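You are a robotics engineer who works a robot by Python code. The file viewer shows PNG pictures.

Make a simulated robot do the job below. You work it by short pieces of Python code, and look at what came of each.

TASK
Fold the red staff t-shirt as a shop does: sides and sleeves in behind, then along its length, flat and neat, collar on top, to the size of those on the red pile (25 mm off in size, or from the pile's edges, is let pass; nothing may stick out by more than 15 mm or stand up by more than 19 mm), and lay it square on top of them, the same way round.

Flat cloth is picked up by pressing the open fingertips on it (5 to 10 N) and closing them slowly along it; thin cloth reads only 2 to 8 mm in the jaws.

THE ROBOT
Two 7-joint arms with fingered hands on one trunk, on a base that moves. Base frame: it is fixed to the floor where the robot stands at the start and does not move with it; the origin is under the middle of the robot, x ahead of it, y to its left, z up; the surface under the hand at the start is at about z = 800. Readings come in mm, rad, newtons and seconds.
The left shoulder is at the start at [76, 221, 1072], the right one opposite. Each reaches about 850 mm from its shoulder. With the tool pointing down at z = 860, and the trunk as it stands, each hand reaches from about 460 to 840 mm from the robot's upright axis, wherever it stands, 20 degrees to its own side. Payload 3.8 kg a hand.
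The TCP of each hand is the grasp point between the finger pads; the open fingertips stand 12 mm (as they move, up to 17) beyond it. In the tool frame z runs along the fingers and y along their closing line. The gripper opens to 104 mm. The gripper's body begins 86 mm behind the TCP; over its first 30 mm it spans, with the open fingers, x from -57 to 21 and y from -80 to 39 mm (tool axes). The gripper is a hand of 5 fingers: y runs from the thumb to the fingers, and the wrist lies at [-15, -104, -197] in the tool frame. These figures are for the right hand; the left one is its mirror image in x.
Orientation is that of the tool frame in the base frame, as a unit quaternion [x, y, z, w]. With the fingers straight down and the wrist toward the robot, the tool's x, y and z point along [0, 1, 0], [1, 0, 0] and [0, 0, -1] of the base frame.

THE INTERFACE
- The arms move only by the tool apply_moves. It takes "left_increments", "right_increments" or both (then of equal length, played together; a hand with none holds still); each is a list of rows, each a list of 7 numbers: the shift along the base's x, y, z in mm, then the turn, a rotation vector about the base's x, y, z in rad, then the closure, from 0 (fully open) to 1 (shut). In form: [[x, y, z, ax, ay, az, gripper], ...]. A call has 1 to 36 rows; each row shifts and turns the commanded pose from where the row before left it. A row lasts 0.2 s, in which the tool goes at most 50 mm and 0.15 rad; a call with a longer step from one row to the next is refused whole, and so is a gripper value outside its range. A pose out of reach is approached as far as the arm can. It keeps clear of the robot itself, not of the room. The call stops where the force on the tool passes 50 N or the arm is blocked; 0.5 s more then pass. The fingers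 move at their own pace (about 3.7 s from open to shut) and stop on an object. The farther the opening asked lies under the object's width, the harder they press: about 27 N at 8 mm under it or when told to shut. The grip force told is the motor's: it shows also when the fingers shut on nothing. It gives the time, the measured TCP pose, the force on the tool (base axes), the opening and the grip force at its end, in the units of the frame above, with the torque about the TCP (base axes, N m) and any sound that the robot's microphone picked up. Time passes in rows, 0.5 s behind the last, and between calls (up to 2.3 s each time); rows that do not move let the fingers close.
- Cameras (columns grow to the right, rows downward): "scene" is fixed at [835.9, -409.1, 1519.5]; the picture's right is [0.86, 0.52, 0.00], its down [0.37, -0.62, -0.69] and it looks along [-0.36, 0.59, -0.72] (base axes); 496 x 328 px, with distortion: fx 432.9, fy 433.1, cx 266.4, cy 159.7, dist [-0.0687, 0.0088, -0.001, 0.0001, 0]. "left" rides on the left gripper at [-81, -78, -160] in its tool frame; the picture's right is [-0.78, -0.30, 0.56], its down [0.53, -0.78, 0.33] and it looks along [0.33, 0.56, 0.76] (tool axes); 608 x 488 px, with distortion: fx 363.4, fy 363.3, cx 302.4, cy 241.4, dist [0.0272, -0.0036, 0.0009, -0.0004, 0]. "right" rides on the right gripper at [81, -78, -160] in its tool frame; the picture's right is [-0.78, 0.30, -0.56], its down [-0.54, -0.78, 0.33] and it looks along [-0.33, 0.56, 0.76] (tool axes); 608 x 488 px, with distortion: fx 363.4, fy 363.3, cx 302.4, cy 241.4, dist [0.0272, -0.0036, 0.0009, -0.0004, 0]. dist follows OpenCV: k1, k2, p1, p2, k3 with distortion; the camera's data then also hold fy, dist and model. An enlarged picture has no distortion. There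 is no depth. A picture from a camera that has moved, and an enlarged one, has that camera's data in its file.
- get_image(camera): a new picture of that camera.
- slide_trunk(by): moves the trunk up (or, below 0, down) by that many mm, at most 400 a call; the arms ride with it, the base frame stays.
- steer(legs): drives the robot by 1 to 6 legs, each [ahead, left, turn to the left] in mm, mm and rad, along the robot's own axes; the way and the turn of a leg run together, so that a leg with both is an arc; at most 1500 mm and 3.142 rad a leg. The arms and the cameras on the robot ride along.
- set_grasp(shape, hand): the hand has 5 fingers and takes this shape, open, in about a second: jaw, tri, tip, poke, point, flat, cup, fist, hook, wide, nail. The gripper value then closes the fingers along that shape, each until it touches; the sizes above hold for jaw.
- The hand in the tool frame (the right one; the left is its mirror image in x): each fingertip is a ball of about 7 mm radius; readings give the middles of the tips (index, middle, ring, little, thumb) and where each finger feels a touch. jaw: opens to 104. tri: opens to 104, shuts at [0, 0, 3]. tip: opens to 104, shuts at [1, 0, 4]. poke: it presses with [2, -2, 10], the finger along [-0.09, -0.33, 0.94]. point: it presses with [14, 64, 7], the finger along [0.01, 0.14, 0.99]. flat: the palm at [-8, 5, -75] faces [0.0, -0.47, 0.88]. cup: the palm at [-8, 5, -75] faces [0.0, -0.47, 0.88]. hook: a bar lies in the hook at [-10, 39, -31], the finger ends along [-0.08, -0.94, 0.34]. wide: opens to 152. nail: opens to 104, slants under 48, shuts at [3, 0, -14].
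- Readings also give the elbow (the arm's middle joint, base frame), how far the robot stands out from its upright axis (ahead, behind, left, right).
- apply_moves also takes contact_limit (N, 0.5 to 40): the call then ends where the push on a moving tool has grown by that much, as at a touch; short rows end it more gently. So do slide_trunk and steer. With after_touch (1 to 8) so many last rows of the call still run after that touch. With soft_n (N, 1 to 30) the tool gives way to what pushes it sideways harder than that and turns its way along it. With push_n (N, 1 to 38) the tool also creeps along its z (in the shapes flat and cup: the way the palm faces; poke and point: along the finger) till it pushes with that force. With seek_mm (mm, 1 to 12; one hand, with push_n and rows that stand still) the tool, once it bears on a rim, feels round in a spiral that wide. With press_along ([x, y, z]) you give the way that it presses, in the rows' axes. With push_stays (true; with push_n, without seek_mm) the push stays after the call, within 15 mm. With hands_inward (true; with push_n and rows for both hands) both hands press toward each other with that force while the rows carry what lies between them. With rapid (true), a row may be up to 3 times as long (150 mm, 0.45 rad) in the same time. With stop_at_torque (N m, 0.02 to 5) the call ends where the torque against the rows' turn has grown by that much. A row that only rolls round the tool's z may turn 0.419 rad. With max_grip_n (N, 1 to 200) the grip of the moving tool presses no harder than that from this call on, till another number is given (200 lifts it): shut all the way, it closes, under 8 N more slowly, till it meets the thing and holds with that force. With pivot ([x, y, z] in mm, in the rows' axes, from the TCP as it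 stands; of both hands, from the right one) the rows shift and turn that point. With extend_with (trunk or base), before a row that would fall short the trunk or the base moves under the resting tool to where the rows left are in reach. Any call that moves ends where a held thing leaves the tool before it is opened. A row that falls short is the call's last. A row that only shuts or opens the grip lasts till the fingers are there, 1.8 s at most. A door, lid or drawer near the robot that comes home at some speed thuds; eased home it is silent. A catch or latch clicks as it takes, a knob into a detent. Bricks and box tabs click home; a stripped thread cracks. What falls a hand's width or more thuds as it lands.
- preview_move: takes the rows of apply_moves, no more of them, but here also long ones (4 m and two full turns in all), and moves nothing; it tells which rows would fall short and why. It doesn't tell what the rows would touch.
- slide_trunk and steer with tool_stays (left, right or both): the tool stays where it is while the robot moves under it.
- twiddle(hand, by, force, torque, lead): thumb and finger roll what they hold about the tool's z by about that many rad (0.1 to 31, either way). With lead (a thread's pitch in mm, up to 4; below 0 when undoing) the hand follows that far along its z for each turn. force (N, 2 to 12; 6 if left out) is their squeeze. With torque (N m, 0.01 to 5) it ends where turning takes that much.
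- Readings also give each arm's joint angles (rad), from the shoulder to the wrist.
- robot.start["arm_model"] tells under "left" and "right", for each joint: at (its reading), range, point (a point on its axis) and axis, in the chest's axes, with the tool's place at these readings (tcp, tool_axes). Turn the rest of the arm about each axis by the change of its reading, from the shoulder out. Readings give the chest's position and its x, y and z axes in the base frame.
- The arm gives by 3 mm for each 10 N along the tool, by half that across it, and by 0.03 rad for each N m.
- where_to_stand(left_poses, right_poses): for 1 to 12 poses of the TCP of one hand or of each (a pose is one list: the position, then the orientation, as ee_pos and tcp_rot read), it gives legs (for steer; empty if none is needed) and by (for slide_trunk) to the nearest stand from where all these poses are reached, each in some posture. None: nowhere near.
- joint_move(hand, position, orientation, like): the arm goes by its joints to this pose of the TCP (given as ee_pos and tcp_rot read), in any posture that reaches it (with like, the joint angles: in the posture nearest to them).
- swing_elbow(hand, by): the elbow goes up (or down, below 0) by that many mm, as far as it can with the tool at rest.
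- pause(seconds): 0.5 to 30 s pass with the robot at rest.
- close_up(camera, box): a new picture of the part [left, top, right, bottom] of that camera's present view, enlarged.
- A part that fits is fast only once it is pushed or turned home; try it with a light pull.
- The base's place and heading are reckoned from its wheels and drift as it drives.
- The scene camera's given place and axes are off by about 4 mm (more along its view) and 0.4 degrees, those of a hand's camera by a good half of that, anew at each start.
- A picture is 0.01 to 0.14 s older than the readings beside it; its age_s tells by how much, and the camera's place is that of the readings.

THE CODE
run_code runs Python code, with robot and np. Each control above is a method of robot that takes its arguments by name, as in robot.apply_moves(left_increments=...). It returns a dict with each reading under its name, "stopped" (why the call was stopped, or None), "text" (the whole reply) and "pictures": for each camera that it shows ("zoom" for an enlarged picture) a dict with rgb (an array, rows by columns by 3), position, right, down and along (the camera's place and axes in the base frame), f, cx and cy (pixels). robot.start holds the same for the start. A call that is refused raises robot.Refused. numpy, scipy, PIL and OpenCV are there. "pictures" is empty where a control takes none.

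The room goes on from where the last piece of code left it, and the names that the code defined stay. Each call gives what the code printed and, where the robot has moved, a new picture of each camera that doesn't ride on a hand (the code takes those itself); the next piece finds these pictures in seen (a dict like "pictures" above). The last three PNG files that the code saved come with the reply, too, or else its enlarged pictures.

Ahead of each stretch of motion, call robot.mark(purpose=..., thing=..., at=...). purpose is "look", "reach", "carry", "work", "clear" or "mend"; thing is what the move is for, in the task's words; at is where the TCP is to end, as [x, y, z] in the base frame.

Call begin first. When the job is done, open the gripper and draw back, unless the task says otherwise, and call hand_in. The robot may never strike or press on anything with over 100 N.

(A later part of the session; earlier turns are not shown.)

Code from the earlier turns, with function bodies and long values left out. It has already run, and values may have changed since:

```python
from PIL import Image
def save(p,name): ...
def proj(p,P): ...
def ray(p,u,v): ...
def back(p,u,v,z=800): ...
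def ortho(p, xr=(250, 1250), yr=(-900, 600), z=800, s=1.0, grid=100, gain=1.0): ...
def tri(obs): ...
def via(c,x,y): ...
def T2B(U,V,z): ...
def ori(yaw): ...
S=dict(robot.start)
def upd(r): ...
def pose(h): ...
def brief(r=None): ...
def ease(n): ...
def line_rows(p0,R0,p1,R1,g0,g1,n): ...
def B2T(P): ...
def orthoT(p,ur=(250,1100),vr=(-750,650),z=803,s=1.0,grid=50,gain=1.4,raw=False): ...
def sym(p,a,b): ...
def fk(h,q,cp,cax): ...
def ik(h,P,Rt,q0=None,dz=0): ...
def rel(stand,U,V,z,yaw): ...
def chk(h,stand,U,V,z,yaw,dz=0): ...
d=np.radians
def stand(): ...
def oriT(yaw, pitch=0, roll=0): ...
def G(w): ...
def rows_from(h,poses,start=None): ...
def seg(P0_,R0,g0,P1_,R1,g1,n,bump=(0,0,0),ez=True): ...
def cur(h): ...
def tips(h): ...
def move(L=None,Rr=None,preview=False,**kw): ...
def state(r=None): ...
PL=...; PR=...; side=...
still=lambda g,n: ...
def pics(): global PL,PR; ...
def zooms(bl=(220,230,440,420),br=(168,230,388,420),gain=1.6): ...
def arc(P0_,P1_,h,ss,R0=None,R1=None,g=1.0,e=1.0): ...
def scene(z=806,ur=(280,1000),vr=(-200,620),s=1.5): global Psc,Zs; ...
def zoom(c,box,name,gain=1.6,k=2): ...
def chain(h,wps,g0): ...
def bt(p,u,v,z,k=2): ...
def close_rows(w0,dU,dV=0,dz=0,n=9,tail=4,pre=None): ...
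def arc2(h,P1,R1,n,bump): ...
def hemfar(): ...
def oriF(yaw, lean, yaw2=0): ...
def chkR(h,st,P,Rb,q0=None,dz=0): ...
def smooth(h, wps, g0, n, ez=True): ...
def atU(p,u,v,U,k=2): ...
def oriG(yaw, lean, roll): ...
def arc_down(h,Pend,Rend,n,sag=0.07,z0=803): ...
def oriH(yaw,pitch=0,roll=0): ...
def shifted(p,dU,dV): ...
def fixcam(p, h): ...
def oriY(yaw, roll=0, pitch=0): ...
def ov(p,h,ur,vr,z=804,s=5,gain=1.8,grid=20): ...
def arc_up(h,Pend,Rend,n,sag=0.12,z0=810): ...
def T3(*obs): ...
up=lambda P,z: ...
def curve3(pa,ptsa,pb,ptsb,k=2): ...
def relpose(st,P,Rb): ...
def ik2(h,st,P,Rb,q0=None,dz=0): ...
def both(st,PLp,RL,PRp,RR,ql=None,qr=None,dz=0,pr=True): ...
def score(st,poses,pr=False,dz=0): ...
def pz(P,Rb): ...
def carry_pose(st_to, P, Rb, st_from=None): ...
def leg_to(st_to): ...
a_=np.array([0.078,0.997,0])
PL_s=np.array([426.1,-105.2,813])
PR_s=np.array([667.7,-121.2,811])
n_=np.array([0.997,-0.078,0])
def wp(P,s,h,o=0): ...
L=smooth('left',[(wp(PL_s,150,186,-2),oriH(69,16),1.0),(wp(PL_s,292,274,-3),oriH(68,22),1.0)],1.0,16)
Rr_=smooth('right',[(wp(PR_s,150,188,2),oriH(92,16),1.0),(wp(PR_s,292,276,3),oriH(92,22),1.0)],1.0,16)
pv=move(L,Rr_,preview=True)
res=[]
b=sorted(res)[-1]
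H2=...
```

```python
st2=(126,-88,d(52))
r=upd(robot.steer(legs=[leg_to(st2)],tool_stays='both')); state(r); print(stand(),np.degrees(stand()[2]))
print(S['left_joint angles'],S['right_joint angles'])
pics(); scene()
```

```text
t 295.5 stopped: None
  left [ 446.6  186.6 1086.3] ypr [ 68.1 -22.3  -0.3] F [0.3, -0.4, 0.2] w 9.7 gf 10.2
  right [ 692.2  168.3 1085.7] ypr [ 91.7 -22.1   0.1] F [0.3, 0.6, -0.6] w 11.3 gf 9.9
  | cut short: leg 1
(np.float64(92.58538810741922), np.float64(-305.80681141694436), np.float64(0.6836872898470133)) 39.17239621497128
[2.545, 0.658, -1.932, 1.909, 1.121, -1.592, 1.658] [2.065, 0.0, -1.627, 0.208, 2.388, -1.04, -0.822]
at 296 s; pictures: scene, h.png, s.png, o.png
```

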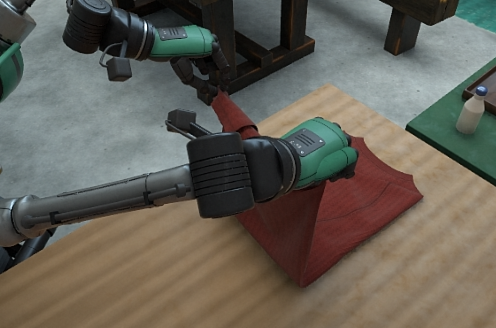

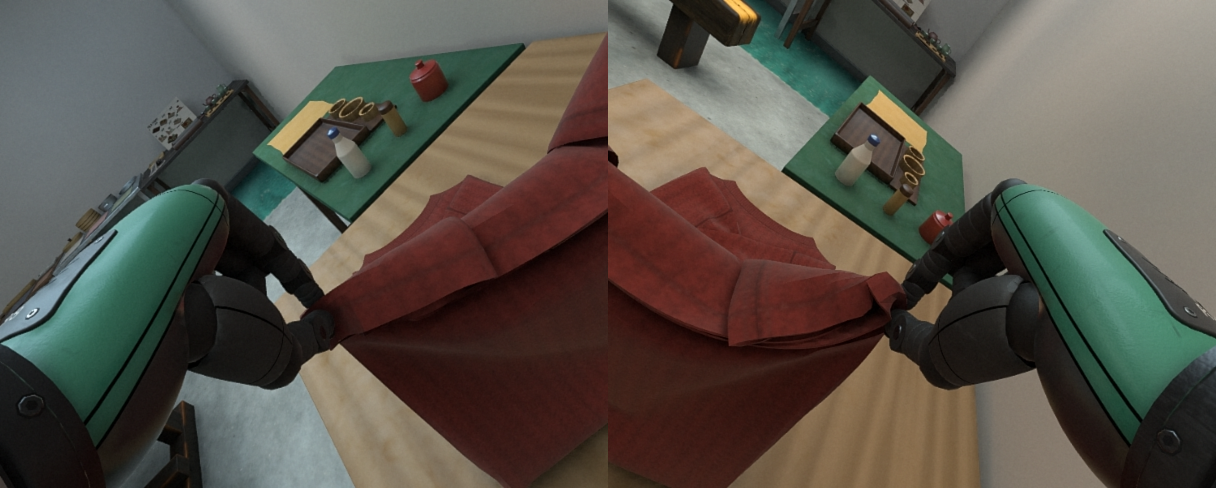

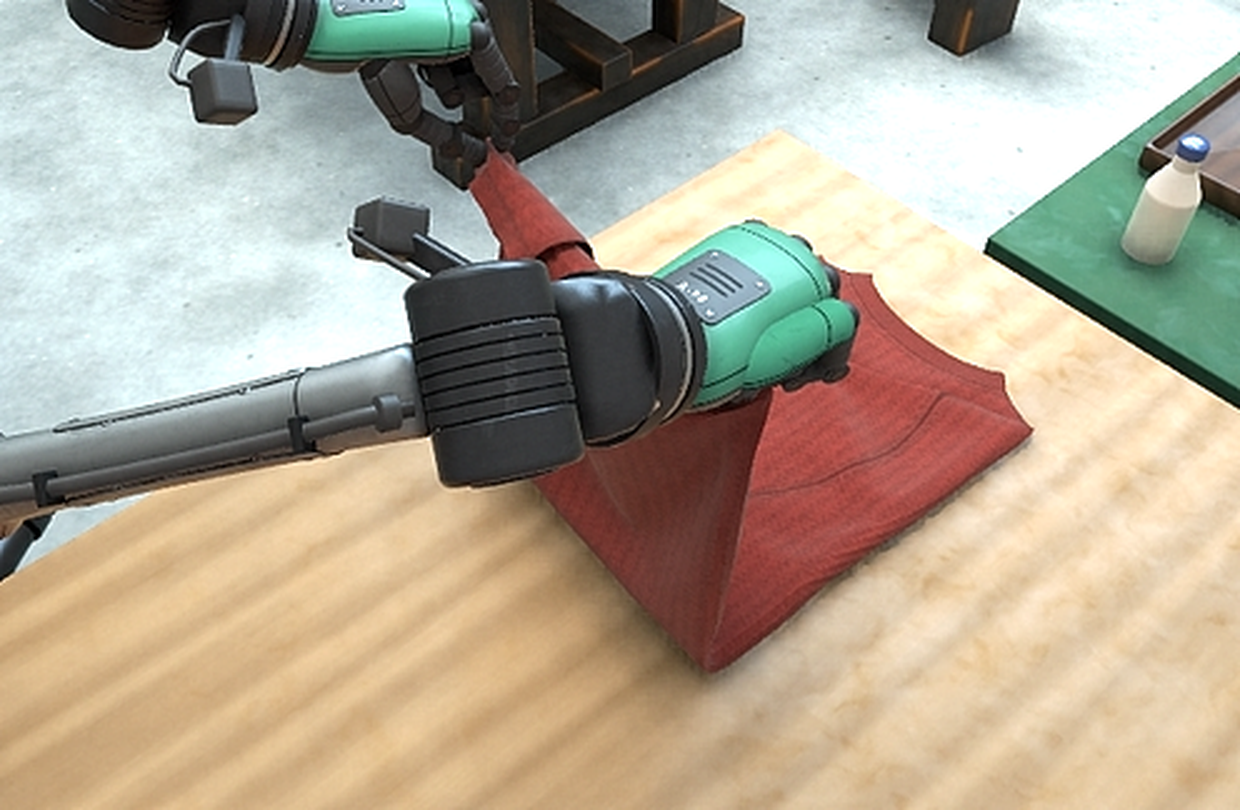

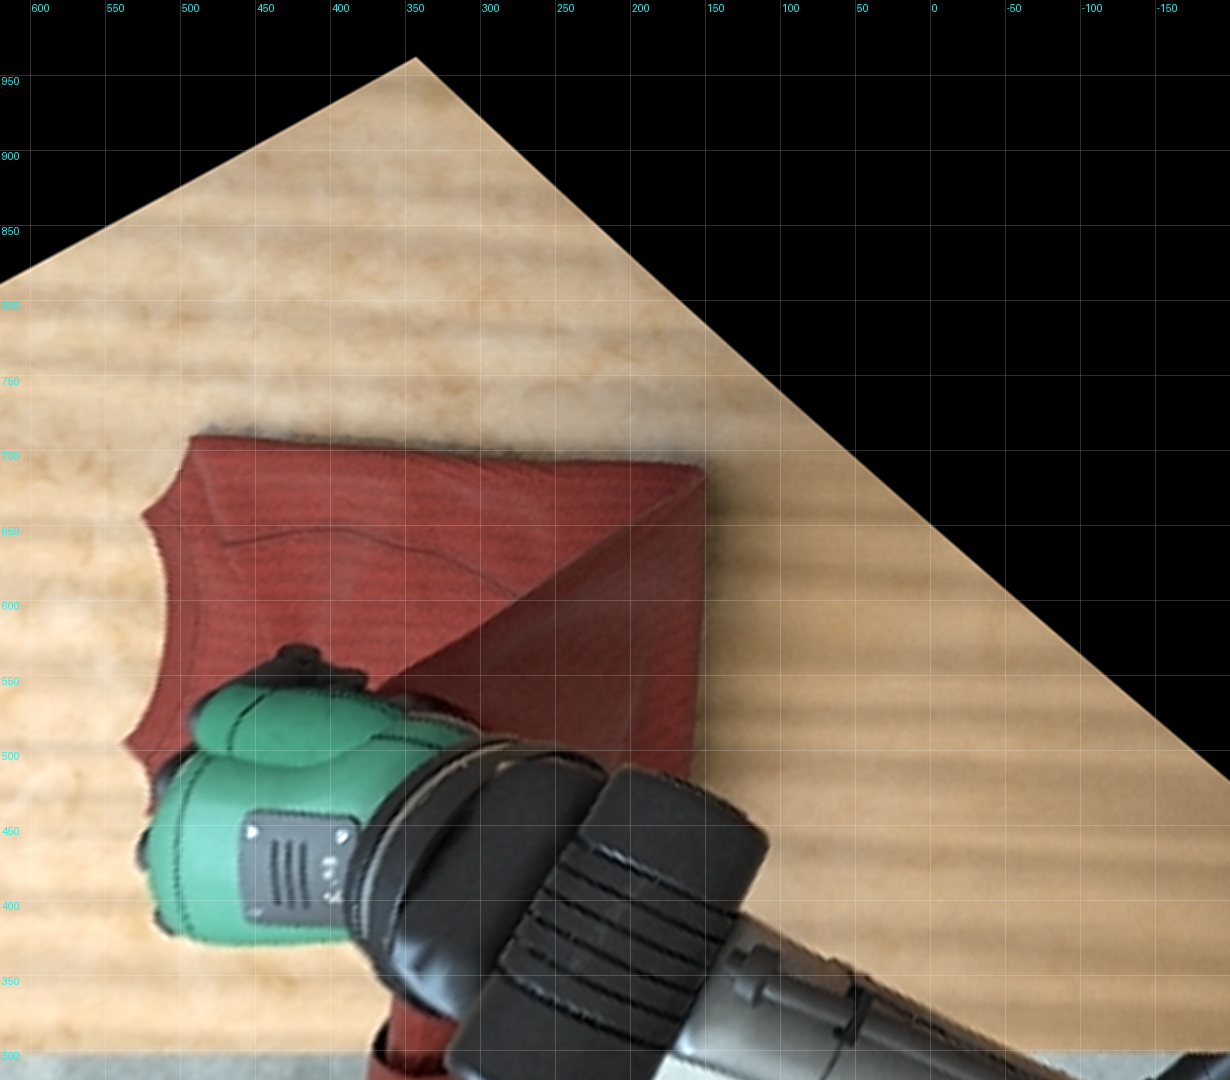

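```python
print(r['text'])
```

```text
time: 295.5
left_ee_pos: [482.0, 44.5, 1086.3]
left_tcp_rot: [0.33, 0.924, 0.181, 0.067]
left_force: [0.3, -0.4, 0.2]
left_wrist_torque: [0.0, 0.05, 0.04]
left_grip_width: 9.7
left_finger_force: 10.2
left_shape: tip
left_fingertips: [[-1.6, 8.0, 3.2], [8.1, -1.5, -58.2], [25.2, -3.6, -65.6], [36.2, -6.1, -70.4], [-0.7, -8.0, 1.9]]
left_joint angles: [2.545, 0.658, -1.932, 1.909, 1.121, -1.592, 1.658]
left_elbow: [104.0, 128.0, 1232.9]
right_ee_pos: [710.9, -46.4, 1085.7]
right_tcp_rot: [0.134, 0.972, 0.19, 0.025]
right_force: [0.3, 0.6, -0.6]
right_wrist_torque: [-0.02, 0.03, 0.04]
right_grip_width: 11.3
right_finger_force: 9.9
right_shape: tip
right_fingertips: [[1.2, 8.4, 2.2], [-8.5, -2.2, -59.1], [-24.6, -4.0, -66.4], [-36.8, -5.5, -69.7], [0.4, -8.3, 1.6]]
right_joint angles: [2.065, 0.0, -1.627, 0.208, 2.388, -1.04, -0.822]
right_elbow: [399.1, -367.9, 1147.0]
trunk travel left (down, up): [-159.0, 297.0]
robot x, y, heading: [-3.1, -319.5, 0.38]
stands out: [810.0, 380.0, 450.0, 330.0]
chest position: [30.3, -307.3, 1081.7]
chest axes: [[0.9052, 0.3577, -0.2295], [-0.3676, 0.93, 0.0], [0.2134, 0.0844, 0.9733]]
cut short: leg 1
at 296 s; pictures: none, as the robot has not moved
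```

```python
L=chain('left',[(wp(PL_s,292,268,-3),oriH(66,28),1.0,4,dict(ez=True))],1.0)
Rr_=chain('right',[(wp(PR_s,292,270,3),oriH(86,36),1.0,4,dict(ez=True))],1.0)
pv=move(L,Rr_,preview=True); print(pv)
if pv.startswith('every'):
    r=move(L,Rr_); print(S['left_joint angles'],S['right_joint angles'])
    if not S['stopped'] and S['right_joint angles'][3]>0.5:
        r=upd(robot.steer(legs=[leg_to(st2)],tool_stays='both')); state(r); print(stand(),np.degrees(stand()[2]),r.get('cut short'))
        print(S['left_joint angles'],S['right_joint angles'])
    pics(); scene()
```

```text
every row is in reach
t 300.2 stopped: None
  left [ 445.8  185.7 1081.1] ypr [ 66.  -27.8  -0.3] F [0.2, -0.4, 0.1] w 9.7 gf 10.1
  right [ 694.   168.8 1081.6] ypr [ 86.2 -36.   -0.3] F [0.3, 1.1, -0.6] w 11.3 gf 10.0
[2.55, 0.679, -1.965, 1.998, 1.004, -1.581, 1.71] [2.025, 0.403, -1.637, 0.948, 2.281, -0.51, -0.581]
t 304.6 stopped: None
  left [ 445.1  187.4 1081.5] ypr [ 65.7 -27.9  -0.1] F [0.1, -0.1, 0.2] w 9.7 gf 10.1
  right [ 693.1  169.9 1082. ] ypr [ 85.8 -35.9   0.1] F [0.1, 1.8, -0.6] w 11.3 gf 9.7
  | cut short: leg 1
(np.float64(124.7925680104346), np.float64(-126.67870764008075), np.float64(0.8556872898470134)) 49.02727029122144 leg 1
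[2.58, 0.185, -1.688, 2.032, 1.269, -1.808, 2.002] [2.405, 1.368, -1.923, 1.885, 2.002, -0.504, -0.25]
at 305 s; pictures: scene, h.png, s.png, o.png
```

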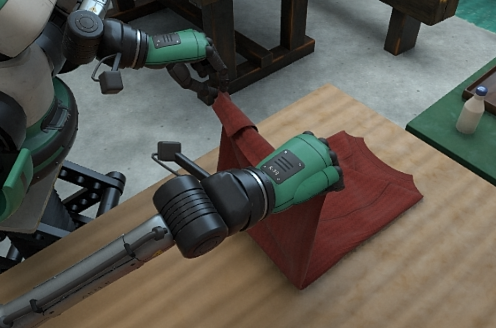

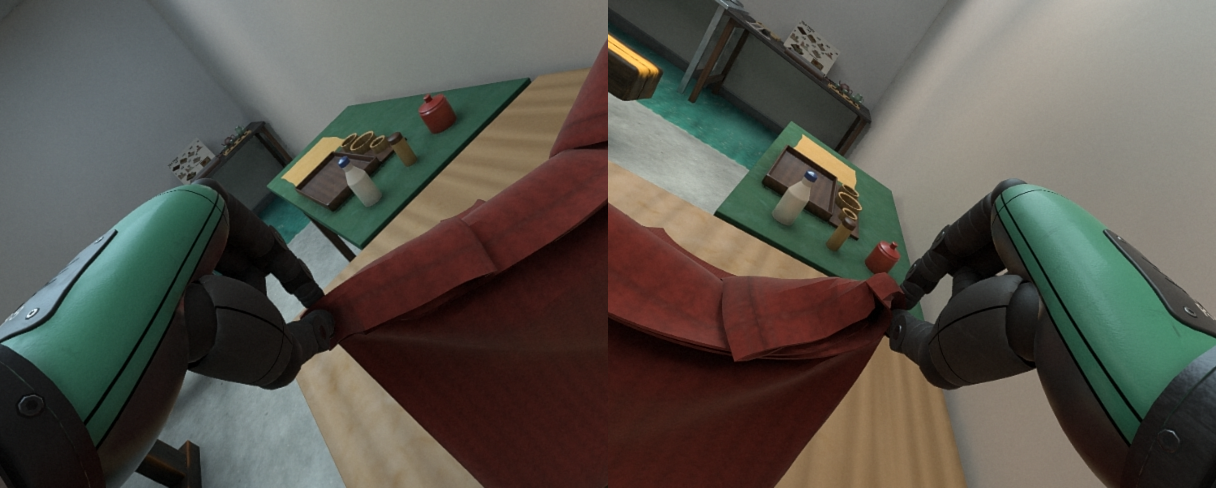

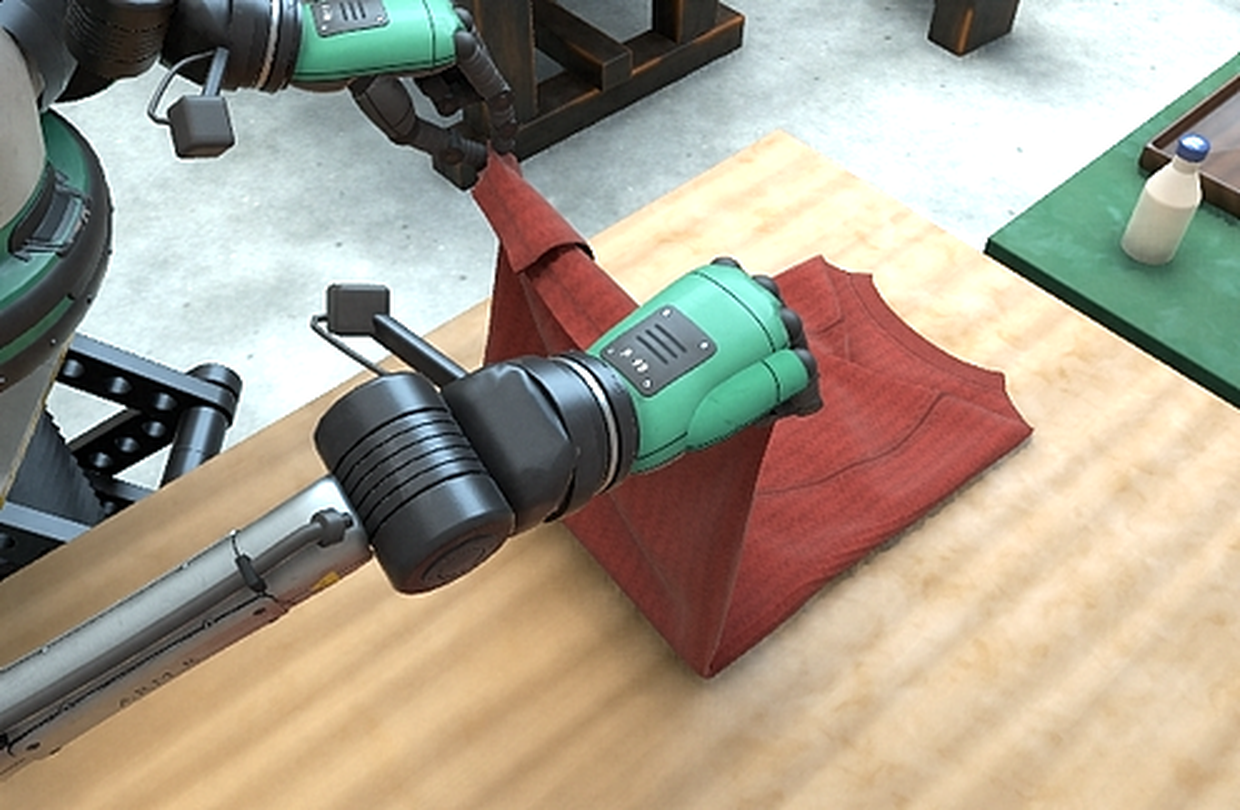

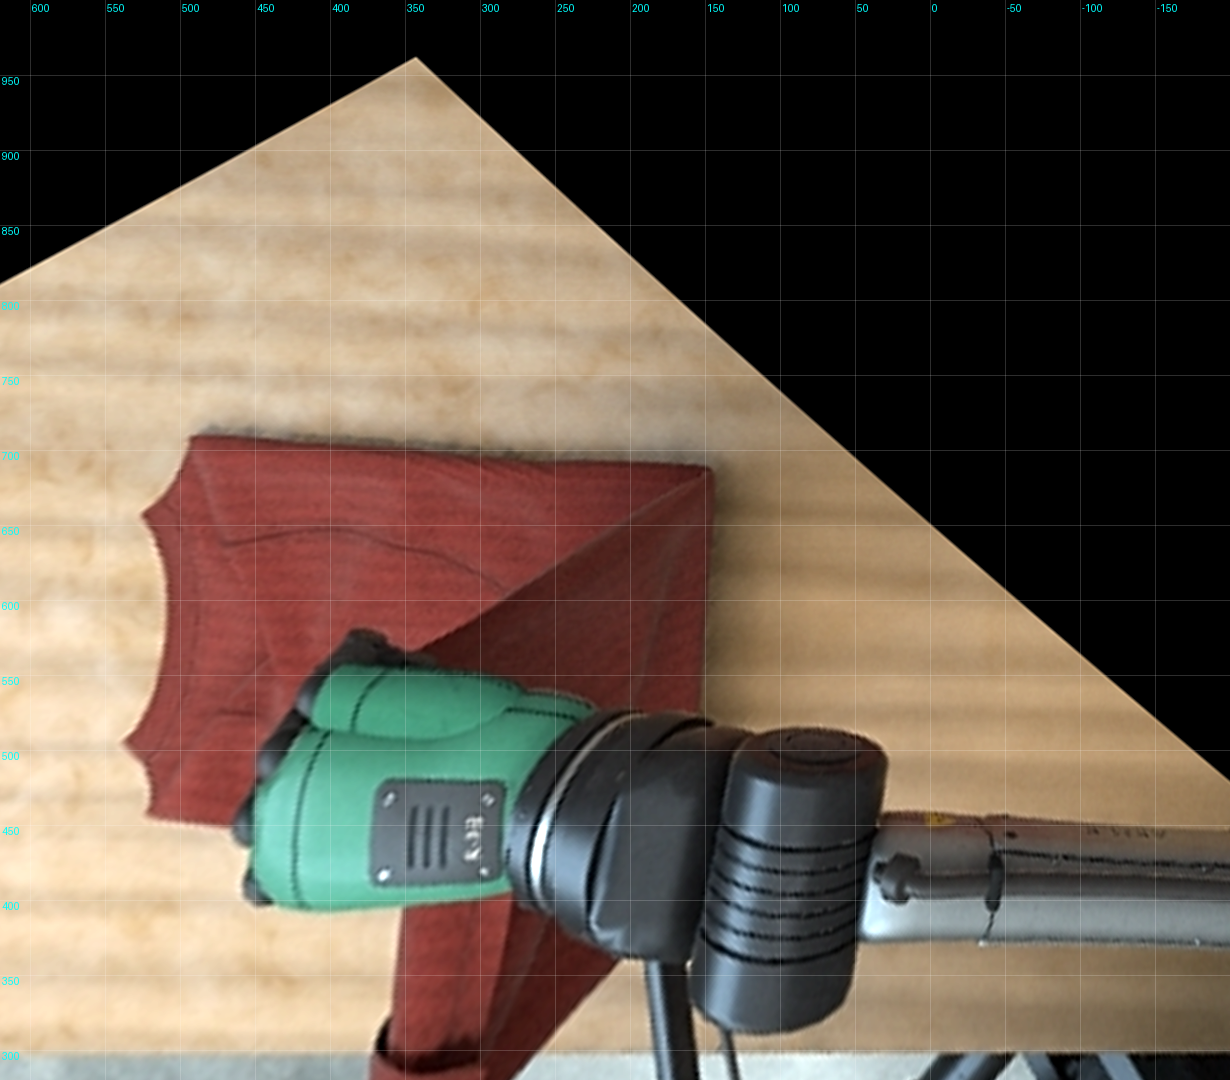

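```python
s0=stand(); st3=(s0[0]+72*a_[0],s0[1]+72*a_[1],s0[2])
print(score(st3,[(wp(PL_s,364,268,-3),oriH(66,28),wp(PR_s,364,270,3),oriH(86,36)),(wp(PL_s,480,165,-3),oriH(68,15),wp(PR_s,480,167,3),oriH(88,15)),(wp(PL_s,578,25,-3),oriH(70,2),wp(PR_s,578,27,3),oriH(84,2))],pr=True))
r=upd(robot.steer(legs=[leg_to(st3)])); state(r); print(stand(),np.degrees(stand()[2]),r.get('cut short'))
pics(); scene()
```

```text
L e0 m0.18j6 ch230 el[ 286.  244. 1275.] q[ 2.6  0.2 -1.7  2.   1.3 -1.8  2. ] | R e0 m0.62j4 ch465 el[ 175. -496. 1041.] q[ 1.3  1.3 -0.6  1.9  1.7 -0.7 -0.1] | gap 142
  L e0 m0.30j6 ch346 el[ 336.  320. 1164.] q[ 2.2  0.4 -1.7  2.   1.  -1.7  1.8] | R e0 m0.91j6 ch477 el[ 303. -398. 1016.] q[ 1.5  0.7 -0.9  1.4  1.4 -1.1 -0.2] | gap 131
  L e0 m0.44j6 ch433 el[ 336.  344. 1013.] q[ 1.6  0.5 -1.4  1.7  0.7 -1.6  1.4] | R e0 m0.52j4 ch409 el[ 364. -250. 1023.] q[ 1.6  0.2 -1.   0.6  1.2 -1.  -0.4] | gap 112
0.18358451661551595
t 309.2 stopped: None
  left [ 450.3  263.9 1080.5] ypr [ 65.8 -27.8  -0.2] F [0.3, -0.3, 0.0] w 9.7 gf 9.9
  right [ 698.1  246.9 1080.8] ypr [ 85.8 -35.8   0.1] F [0.0, 1.7, -0.4] w 11.3 gf 9.9
(np.float64(128.51036221080568), np.float64(-53.93836115834007), np.float64(0.8636872898470134)) 49.4856365273261 None
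at 310 s; pictures: scene, h.png, s.png, o.png
```

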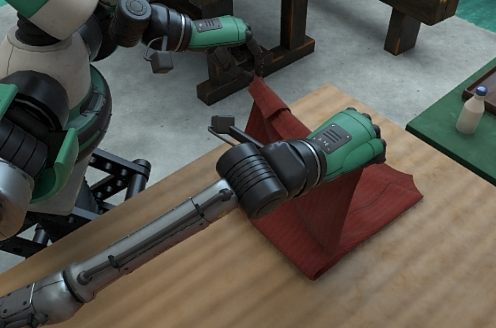

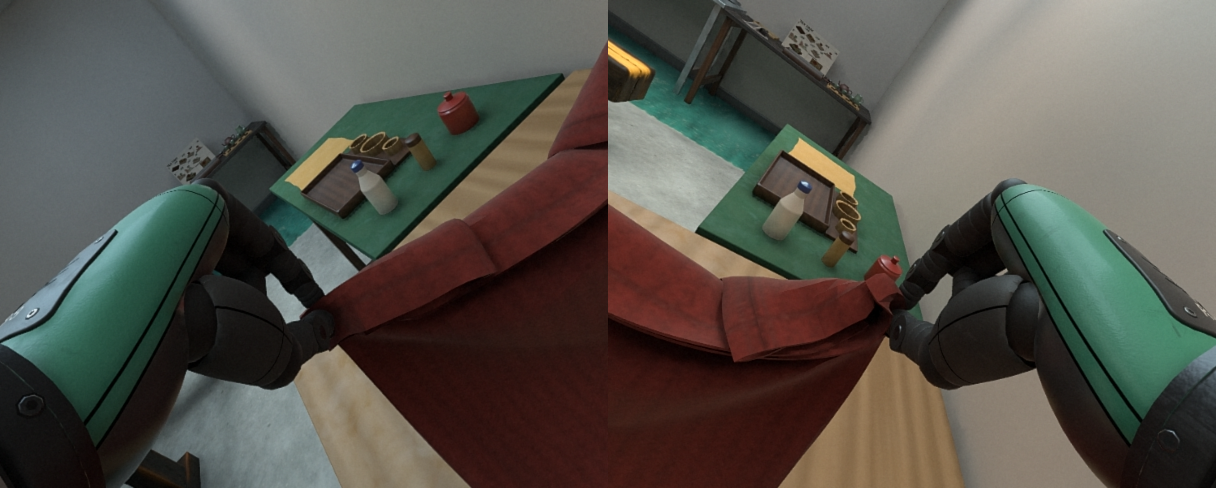

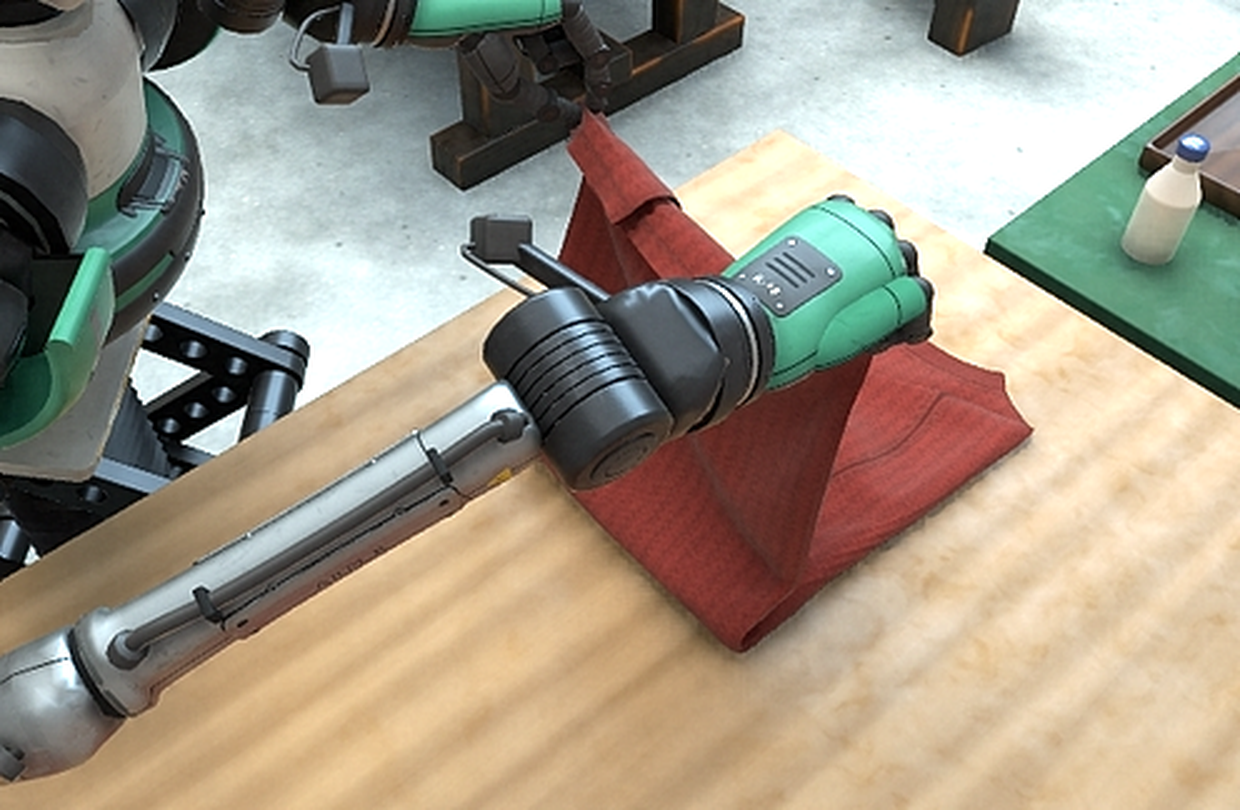

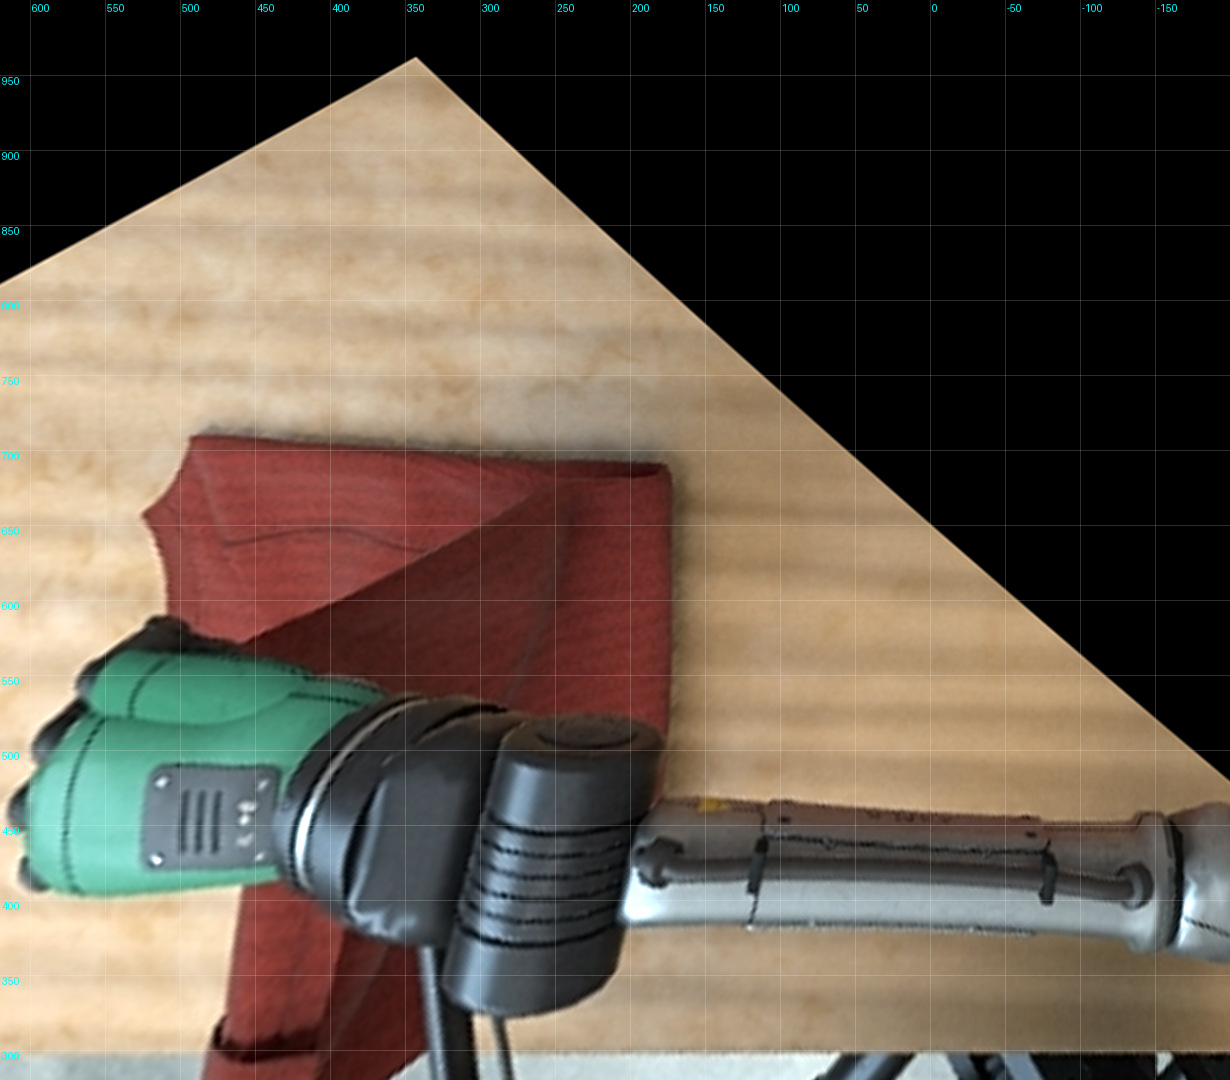

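```python
robot.mark(purpose='work',thing='red staff t-shirt, fold the hem up to the collar',at=[float(x) for x in T2B(*wp(PR_s,560,27,3))])
L=smooth('left',[(wp(PL_s,490,130,-3),oriH(70,12),1.0),(wp(PL_s,536,70,-3),oriH(72,2),1.0),(wp(PL_s,560,24,-3),oriH(73,-5),1.0)],1.0,18)
Rr_=smooth('right',[(wp(PR_s,490,132,3),oriH(86,14),1.0),(wp(PR_s,536,72,3),oriH(85,2),1.0),(wp(PR_s,560,26,3),oriH(84,-5),1.0)],1.0,18)
pv=move(L,Rr_,preview=True); print(pv)
if pv.startswith('every'):
    r=move(L,Rr_); print(S['left_joint angles'],S['right_joint angles'])
    pics(); scene(ur=(380,780),vr=(120,600),s=2.5,z=810)
```

```text
every row is in reach
t 314.6 stopped: None
  left [466.3 452.2 837. ] ypr [72.8  4.9  0.2] F [-0.5, -0.3, 0.3] w 9.7 gf 10.3
  right [714.5 435.8 836.9] ypr [83.8  4.9  0. ] F [0.7, 0.4, 0.0] w 11.3 gf 9.8
[2.072, 0.426, -1.99, 1.602, 1.23, -1.279, 1.672] [1.843, 0.194, -1.915, 0.496, 2.105, -0.923, -0.412]
at 315 s; pictures: scene, h.png, s.png, o.png
```

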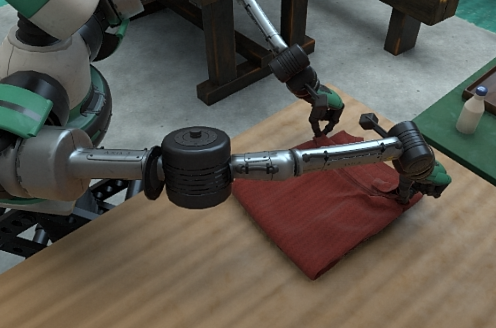

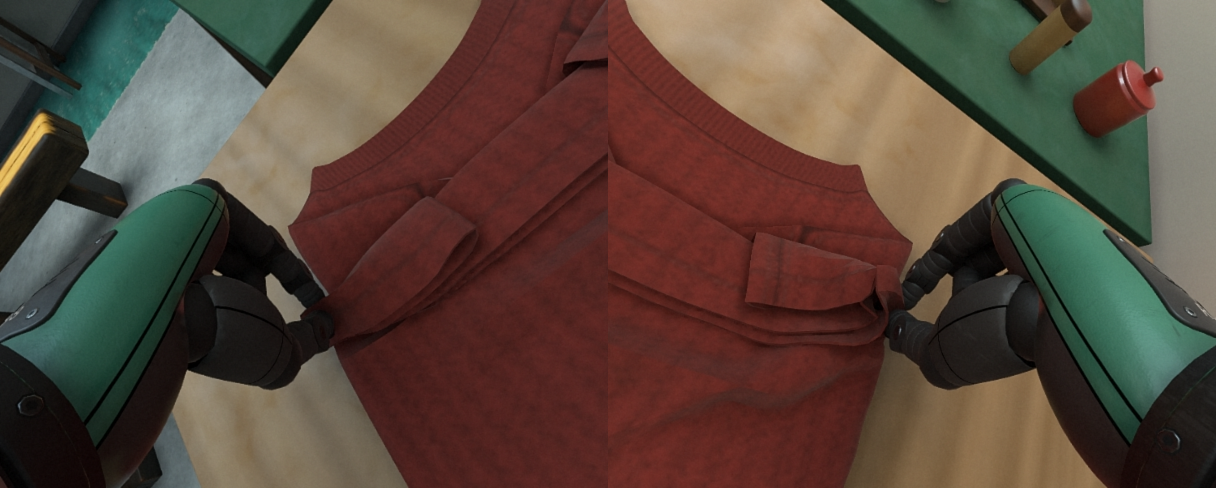

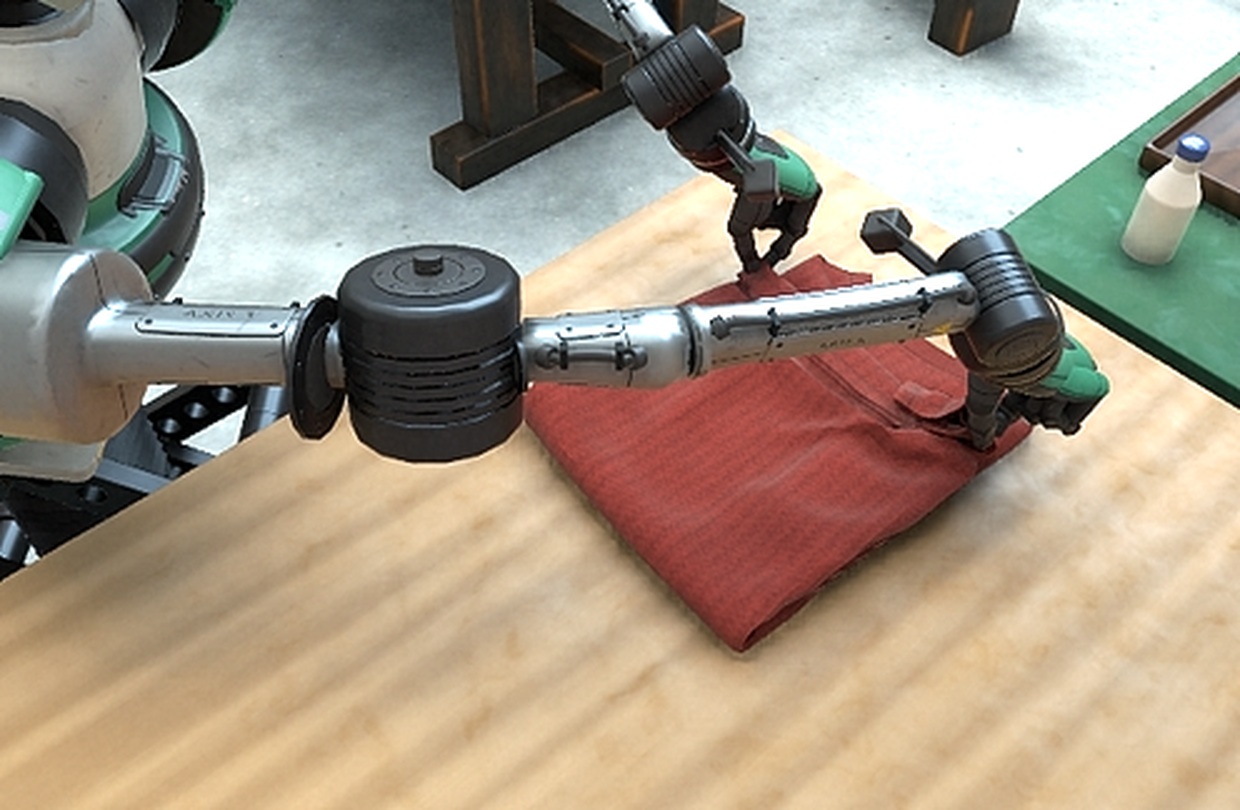

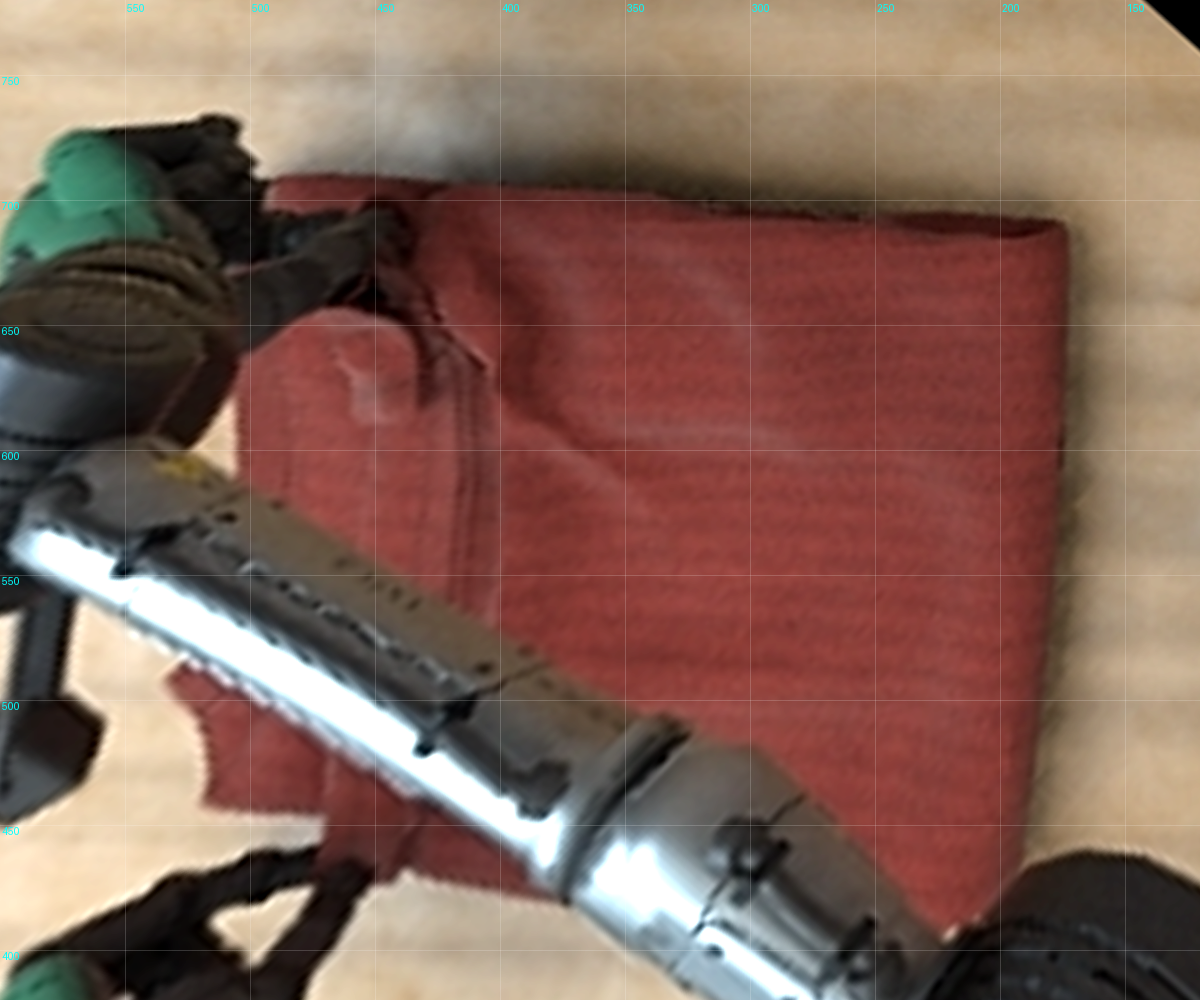

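```python
ZL=robot.close_up(camera='left',box=[270,160,520,380])['pictures']['zoom']; ZR=robot.close_up(camera='right',box=[90,180,340,400])['pictures']['zoom']
side(*[np.clip(x['rgb']*1.6,0,255).astype(np.uint8) for x in(ZL,ZR)]).save('z.png')
a=ov(PL,'left',(430,760),(370,550),z=824,s=3); b=ov(PR,'right',(430,760),(370,550),z=824,s=3)
side(np.array(a),np.array(b)).save('o.png')
PLf,PRf=fixcam(PL,'left'),fixcam(PR,'right')
print('far flap corner',T3((PLf,563,74),(PRf,746-608,303)))
print('near sh corner',bt(PLf,289,228,806,1),'near tip',bt(PLf,313,168,802,1),'far sh',bt(PRf,913-608,243,806,1),'far tip',bt(PRf,860-608,166,802,1))
```

```text
far flap corner (array([634. , 429.1, 825.8]), array([17.8, 17.8]))
near sh corner [479.8 529.  806. ] near tip [522.7 551.  802. ] far sh [721.9 493.2 806. ] far tip [669.3 527.7 802. ]
at 315 s; pictures: z.png, o.png
```

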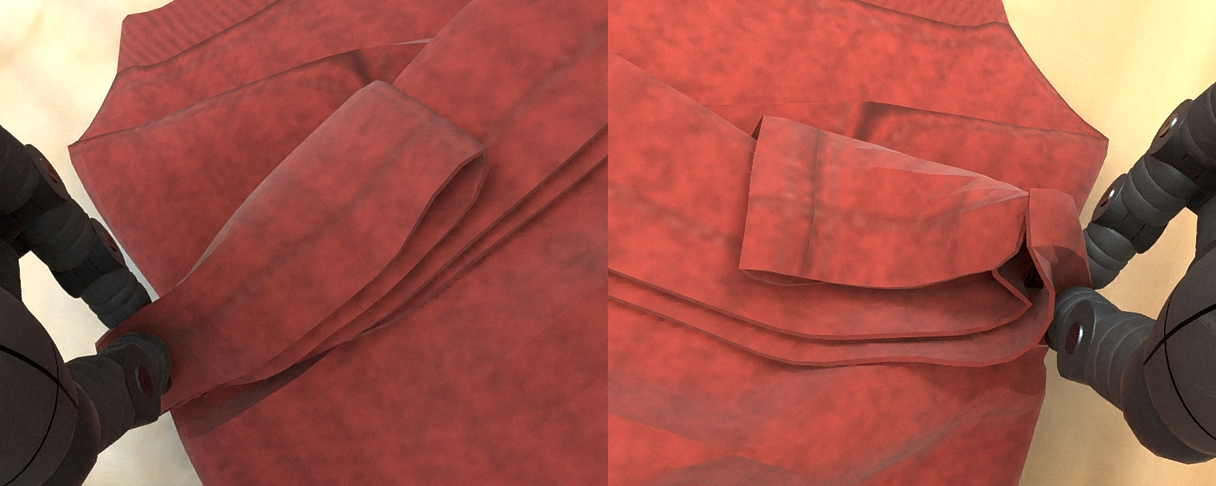

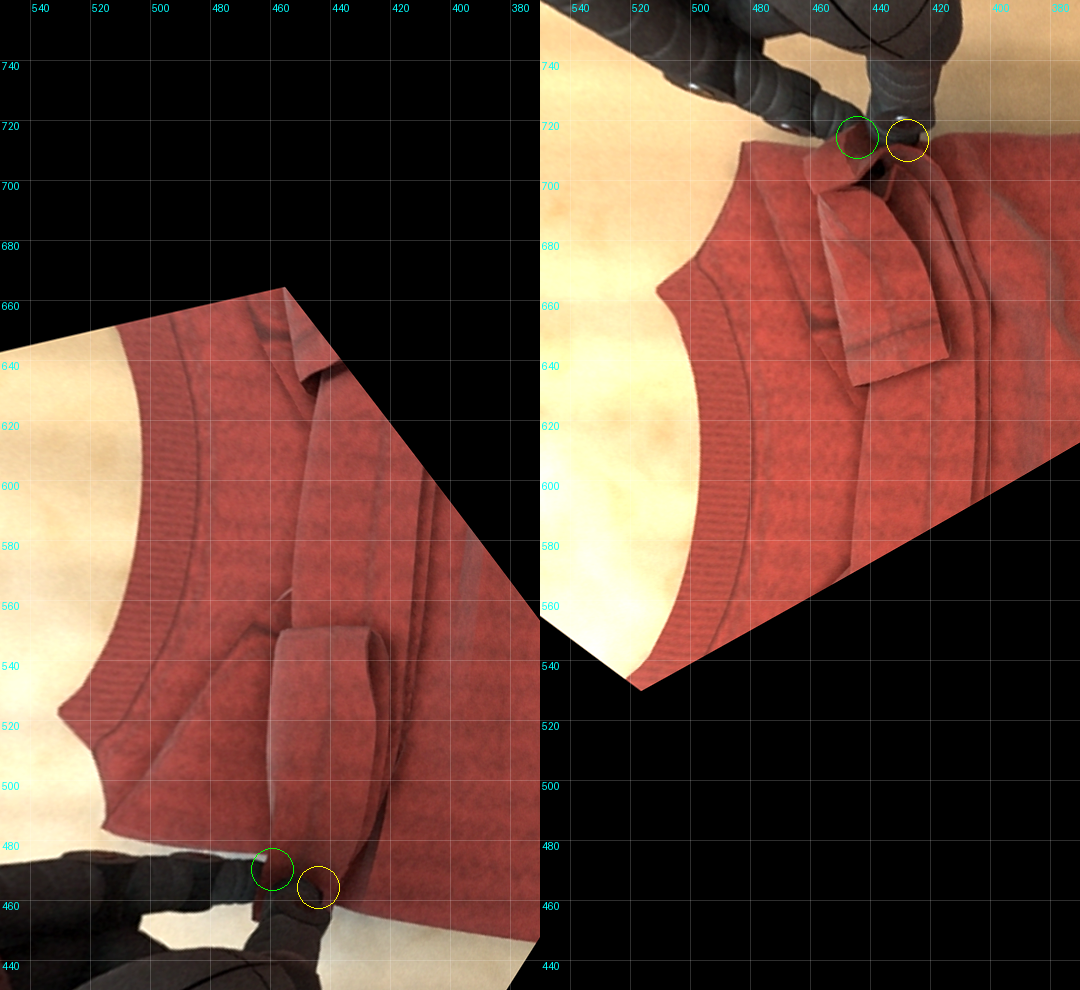

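```python
pl,Rl=cur('left'); pr,Rr0=cur('right')
L=chain('left',[(pl+[9,4,-3],Rl,1.0,4,dict(ez=True))],1.0); Rr_=chain('right',[(pr+[7,5,-3],Rr0,1.0,4,dict(ez=True))],1.0)
L+=seg(L[-1][0],Rl,1.0,pl+[10,13,-1],Rl,G(20),4,ez=False); Rr_+=seg(Rr_[-1][0],Rr0,1.0,pr+[8,14,-1],Rr0,G(20),4,ez=False)
L+=seg(L[-1][0],Rl,G(20),pl+[14,8,24],oriH(75,0),G(34),4); Rr_+=seg(Rr_[-1][0],Rr0,G(20),pr+[8,8,24],oriH(84,0),G(34),4)
pv=move(L,Rr_,preview=True); print(pv)
if pv.startswith('every'):
    r=move(L,Rr_)
    pics(); scene(ur=(380,780),vr=(120,600),s=2.5,z=810)
    a=ov(PL,'left',(430,760),(370,550),z=824,s=3); b=ov(PR,'right',(430,760),(370,550),z=824,s=3)
    side(np.array(a),np.array(b)).save('o.png')
```

```text
right hand would fall short: row 7 (row 7: the arm is stretched; short by 4.0 mm and 0.0 rad; another posture of the arm reaches the last pose; with extend_with the robot looks for a place from which the rows are in reach)
left fingertips at the last pose, as now bent (base frame): [[601.0, 302.0, 858.0], [588.0, 298.0, 920.0], [573.0, 305.0, 927.0], [562.0, 310.0, 932.0], [592.0, 289.0, 860.0]]
right fingertips at the last pose, as now bent (base frame): [[824.0, 215.0, 859.0], [829.0, 202.0, 920.0], [843.0, 194.0, 927.0], [854.0, 187.0, 931.0], [819.0, 200.0, 860.0]]
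at 315 s; pictures: scene
```

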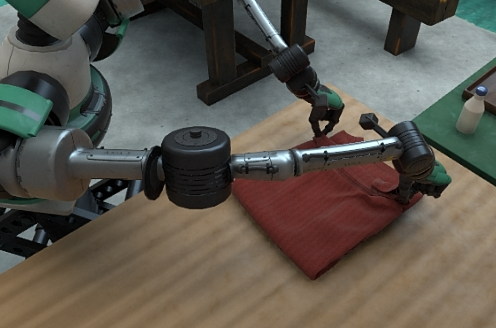

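```python
L=chain('left',[(pl+[9,4,-3],Rl,1.0,4,dict(ez=True)),(pl+[10,13,-1],oriH(73,0),G(20),4),(pl+[16,6,26],oriH(76,12),G(34),4)],1.0)
Rr_=chain('right',[(pr+[7,5,-3],oriH(84,-1),1.0,4,dict(ez=True)),(pr+[8,14,-1],oriH(84,3),G(20),4),(pr+[4,6,26],oriH(84,12),G(34),4)],1.0)
pv=move(L,Rr_,preview=True); print(pv)
if pv.startswith('every'):
    r=move(L,Rr_)
    pics(); scene(ur=(380,780),vr=(120,600),s=2.5,z=810)
    a=ov(PL,'left',(430,760),(370,550),z=824,s=3); b=ov(PR,'right',(430,760),(370,550),z=824,s=3)
    side(np.array(a),np.array(b)).save('o.png')
    Image.open('h.png').point(lambda v:min(255,int(v*1.6))).save('h.png')
```

```text
every row is in reach
t 317.5 stopped: None
  left [482.7 457.7 863.9] ypr [ 76.4 -12.2  -0.4] F [0.1, -0.1, 0.1] w 32.6 gf 0.0
  right [718.7 441.  864. ] ypr [ 84.1 -12.1   0. ] F [0.5, 0.9, 0.0] w 30.4 gf 0.0
at 317 s; pictures: scene, s.png, o.png, h.png
```

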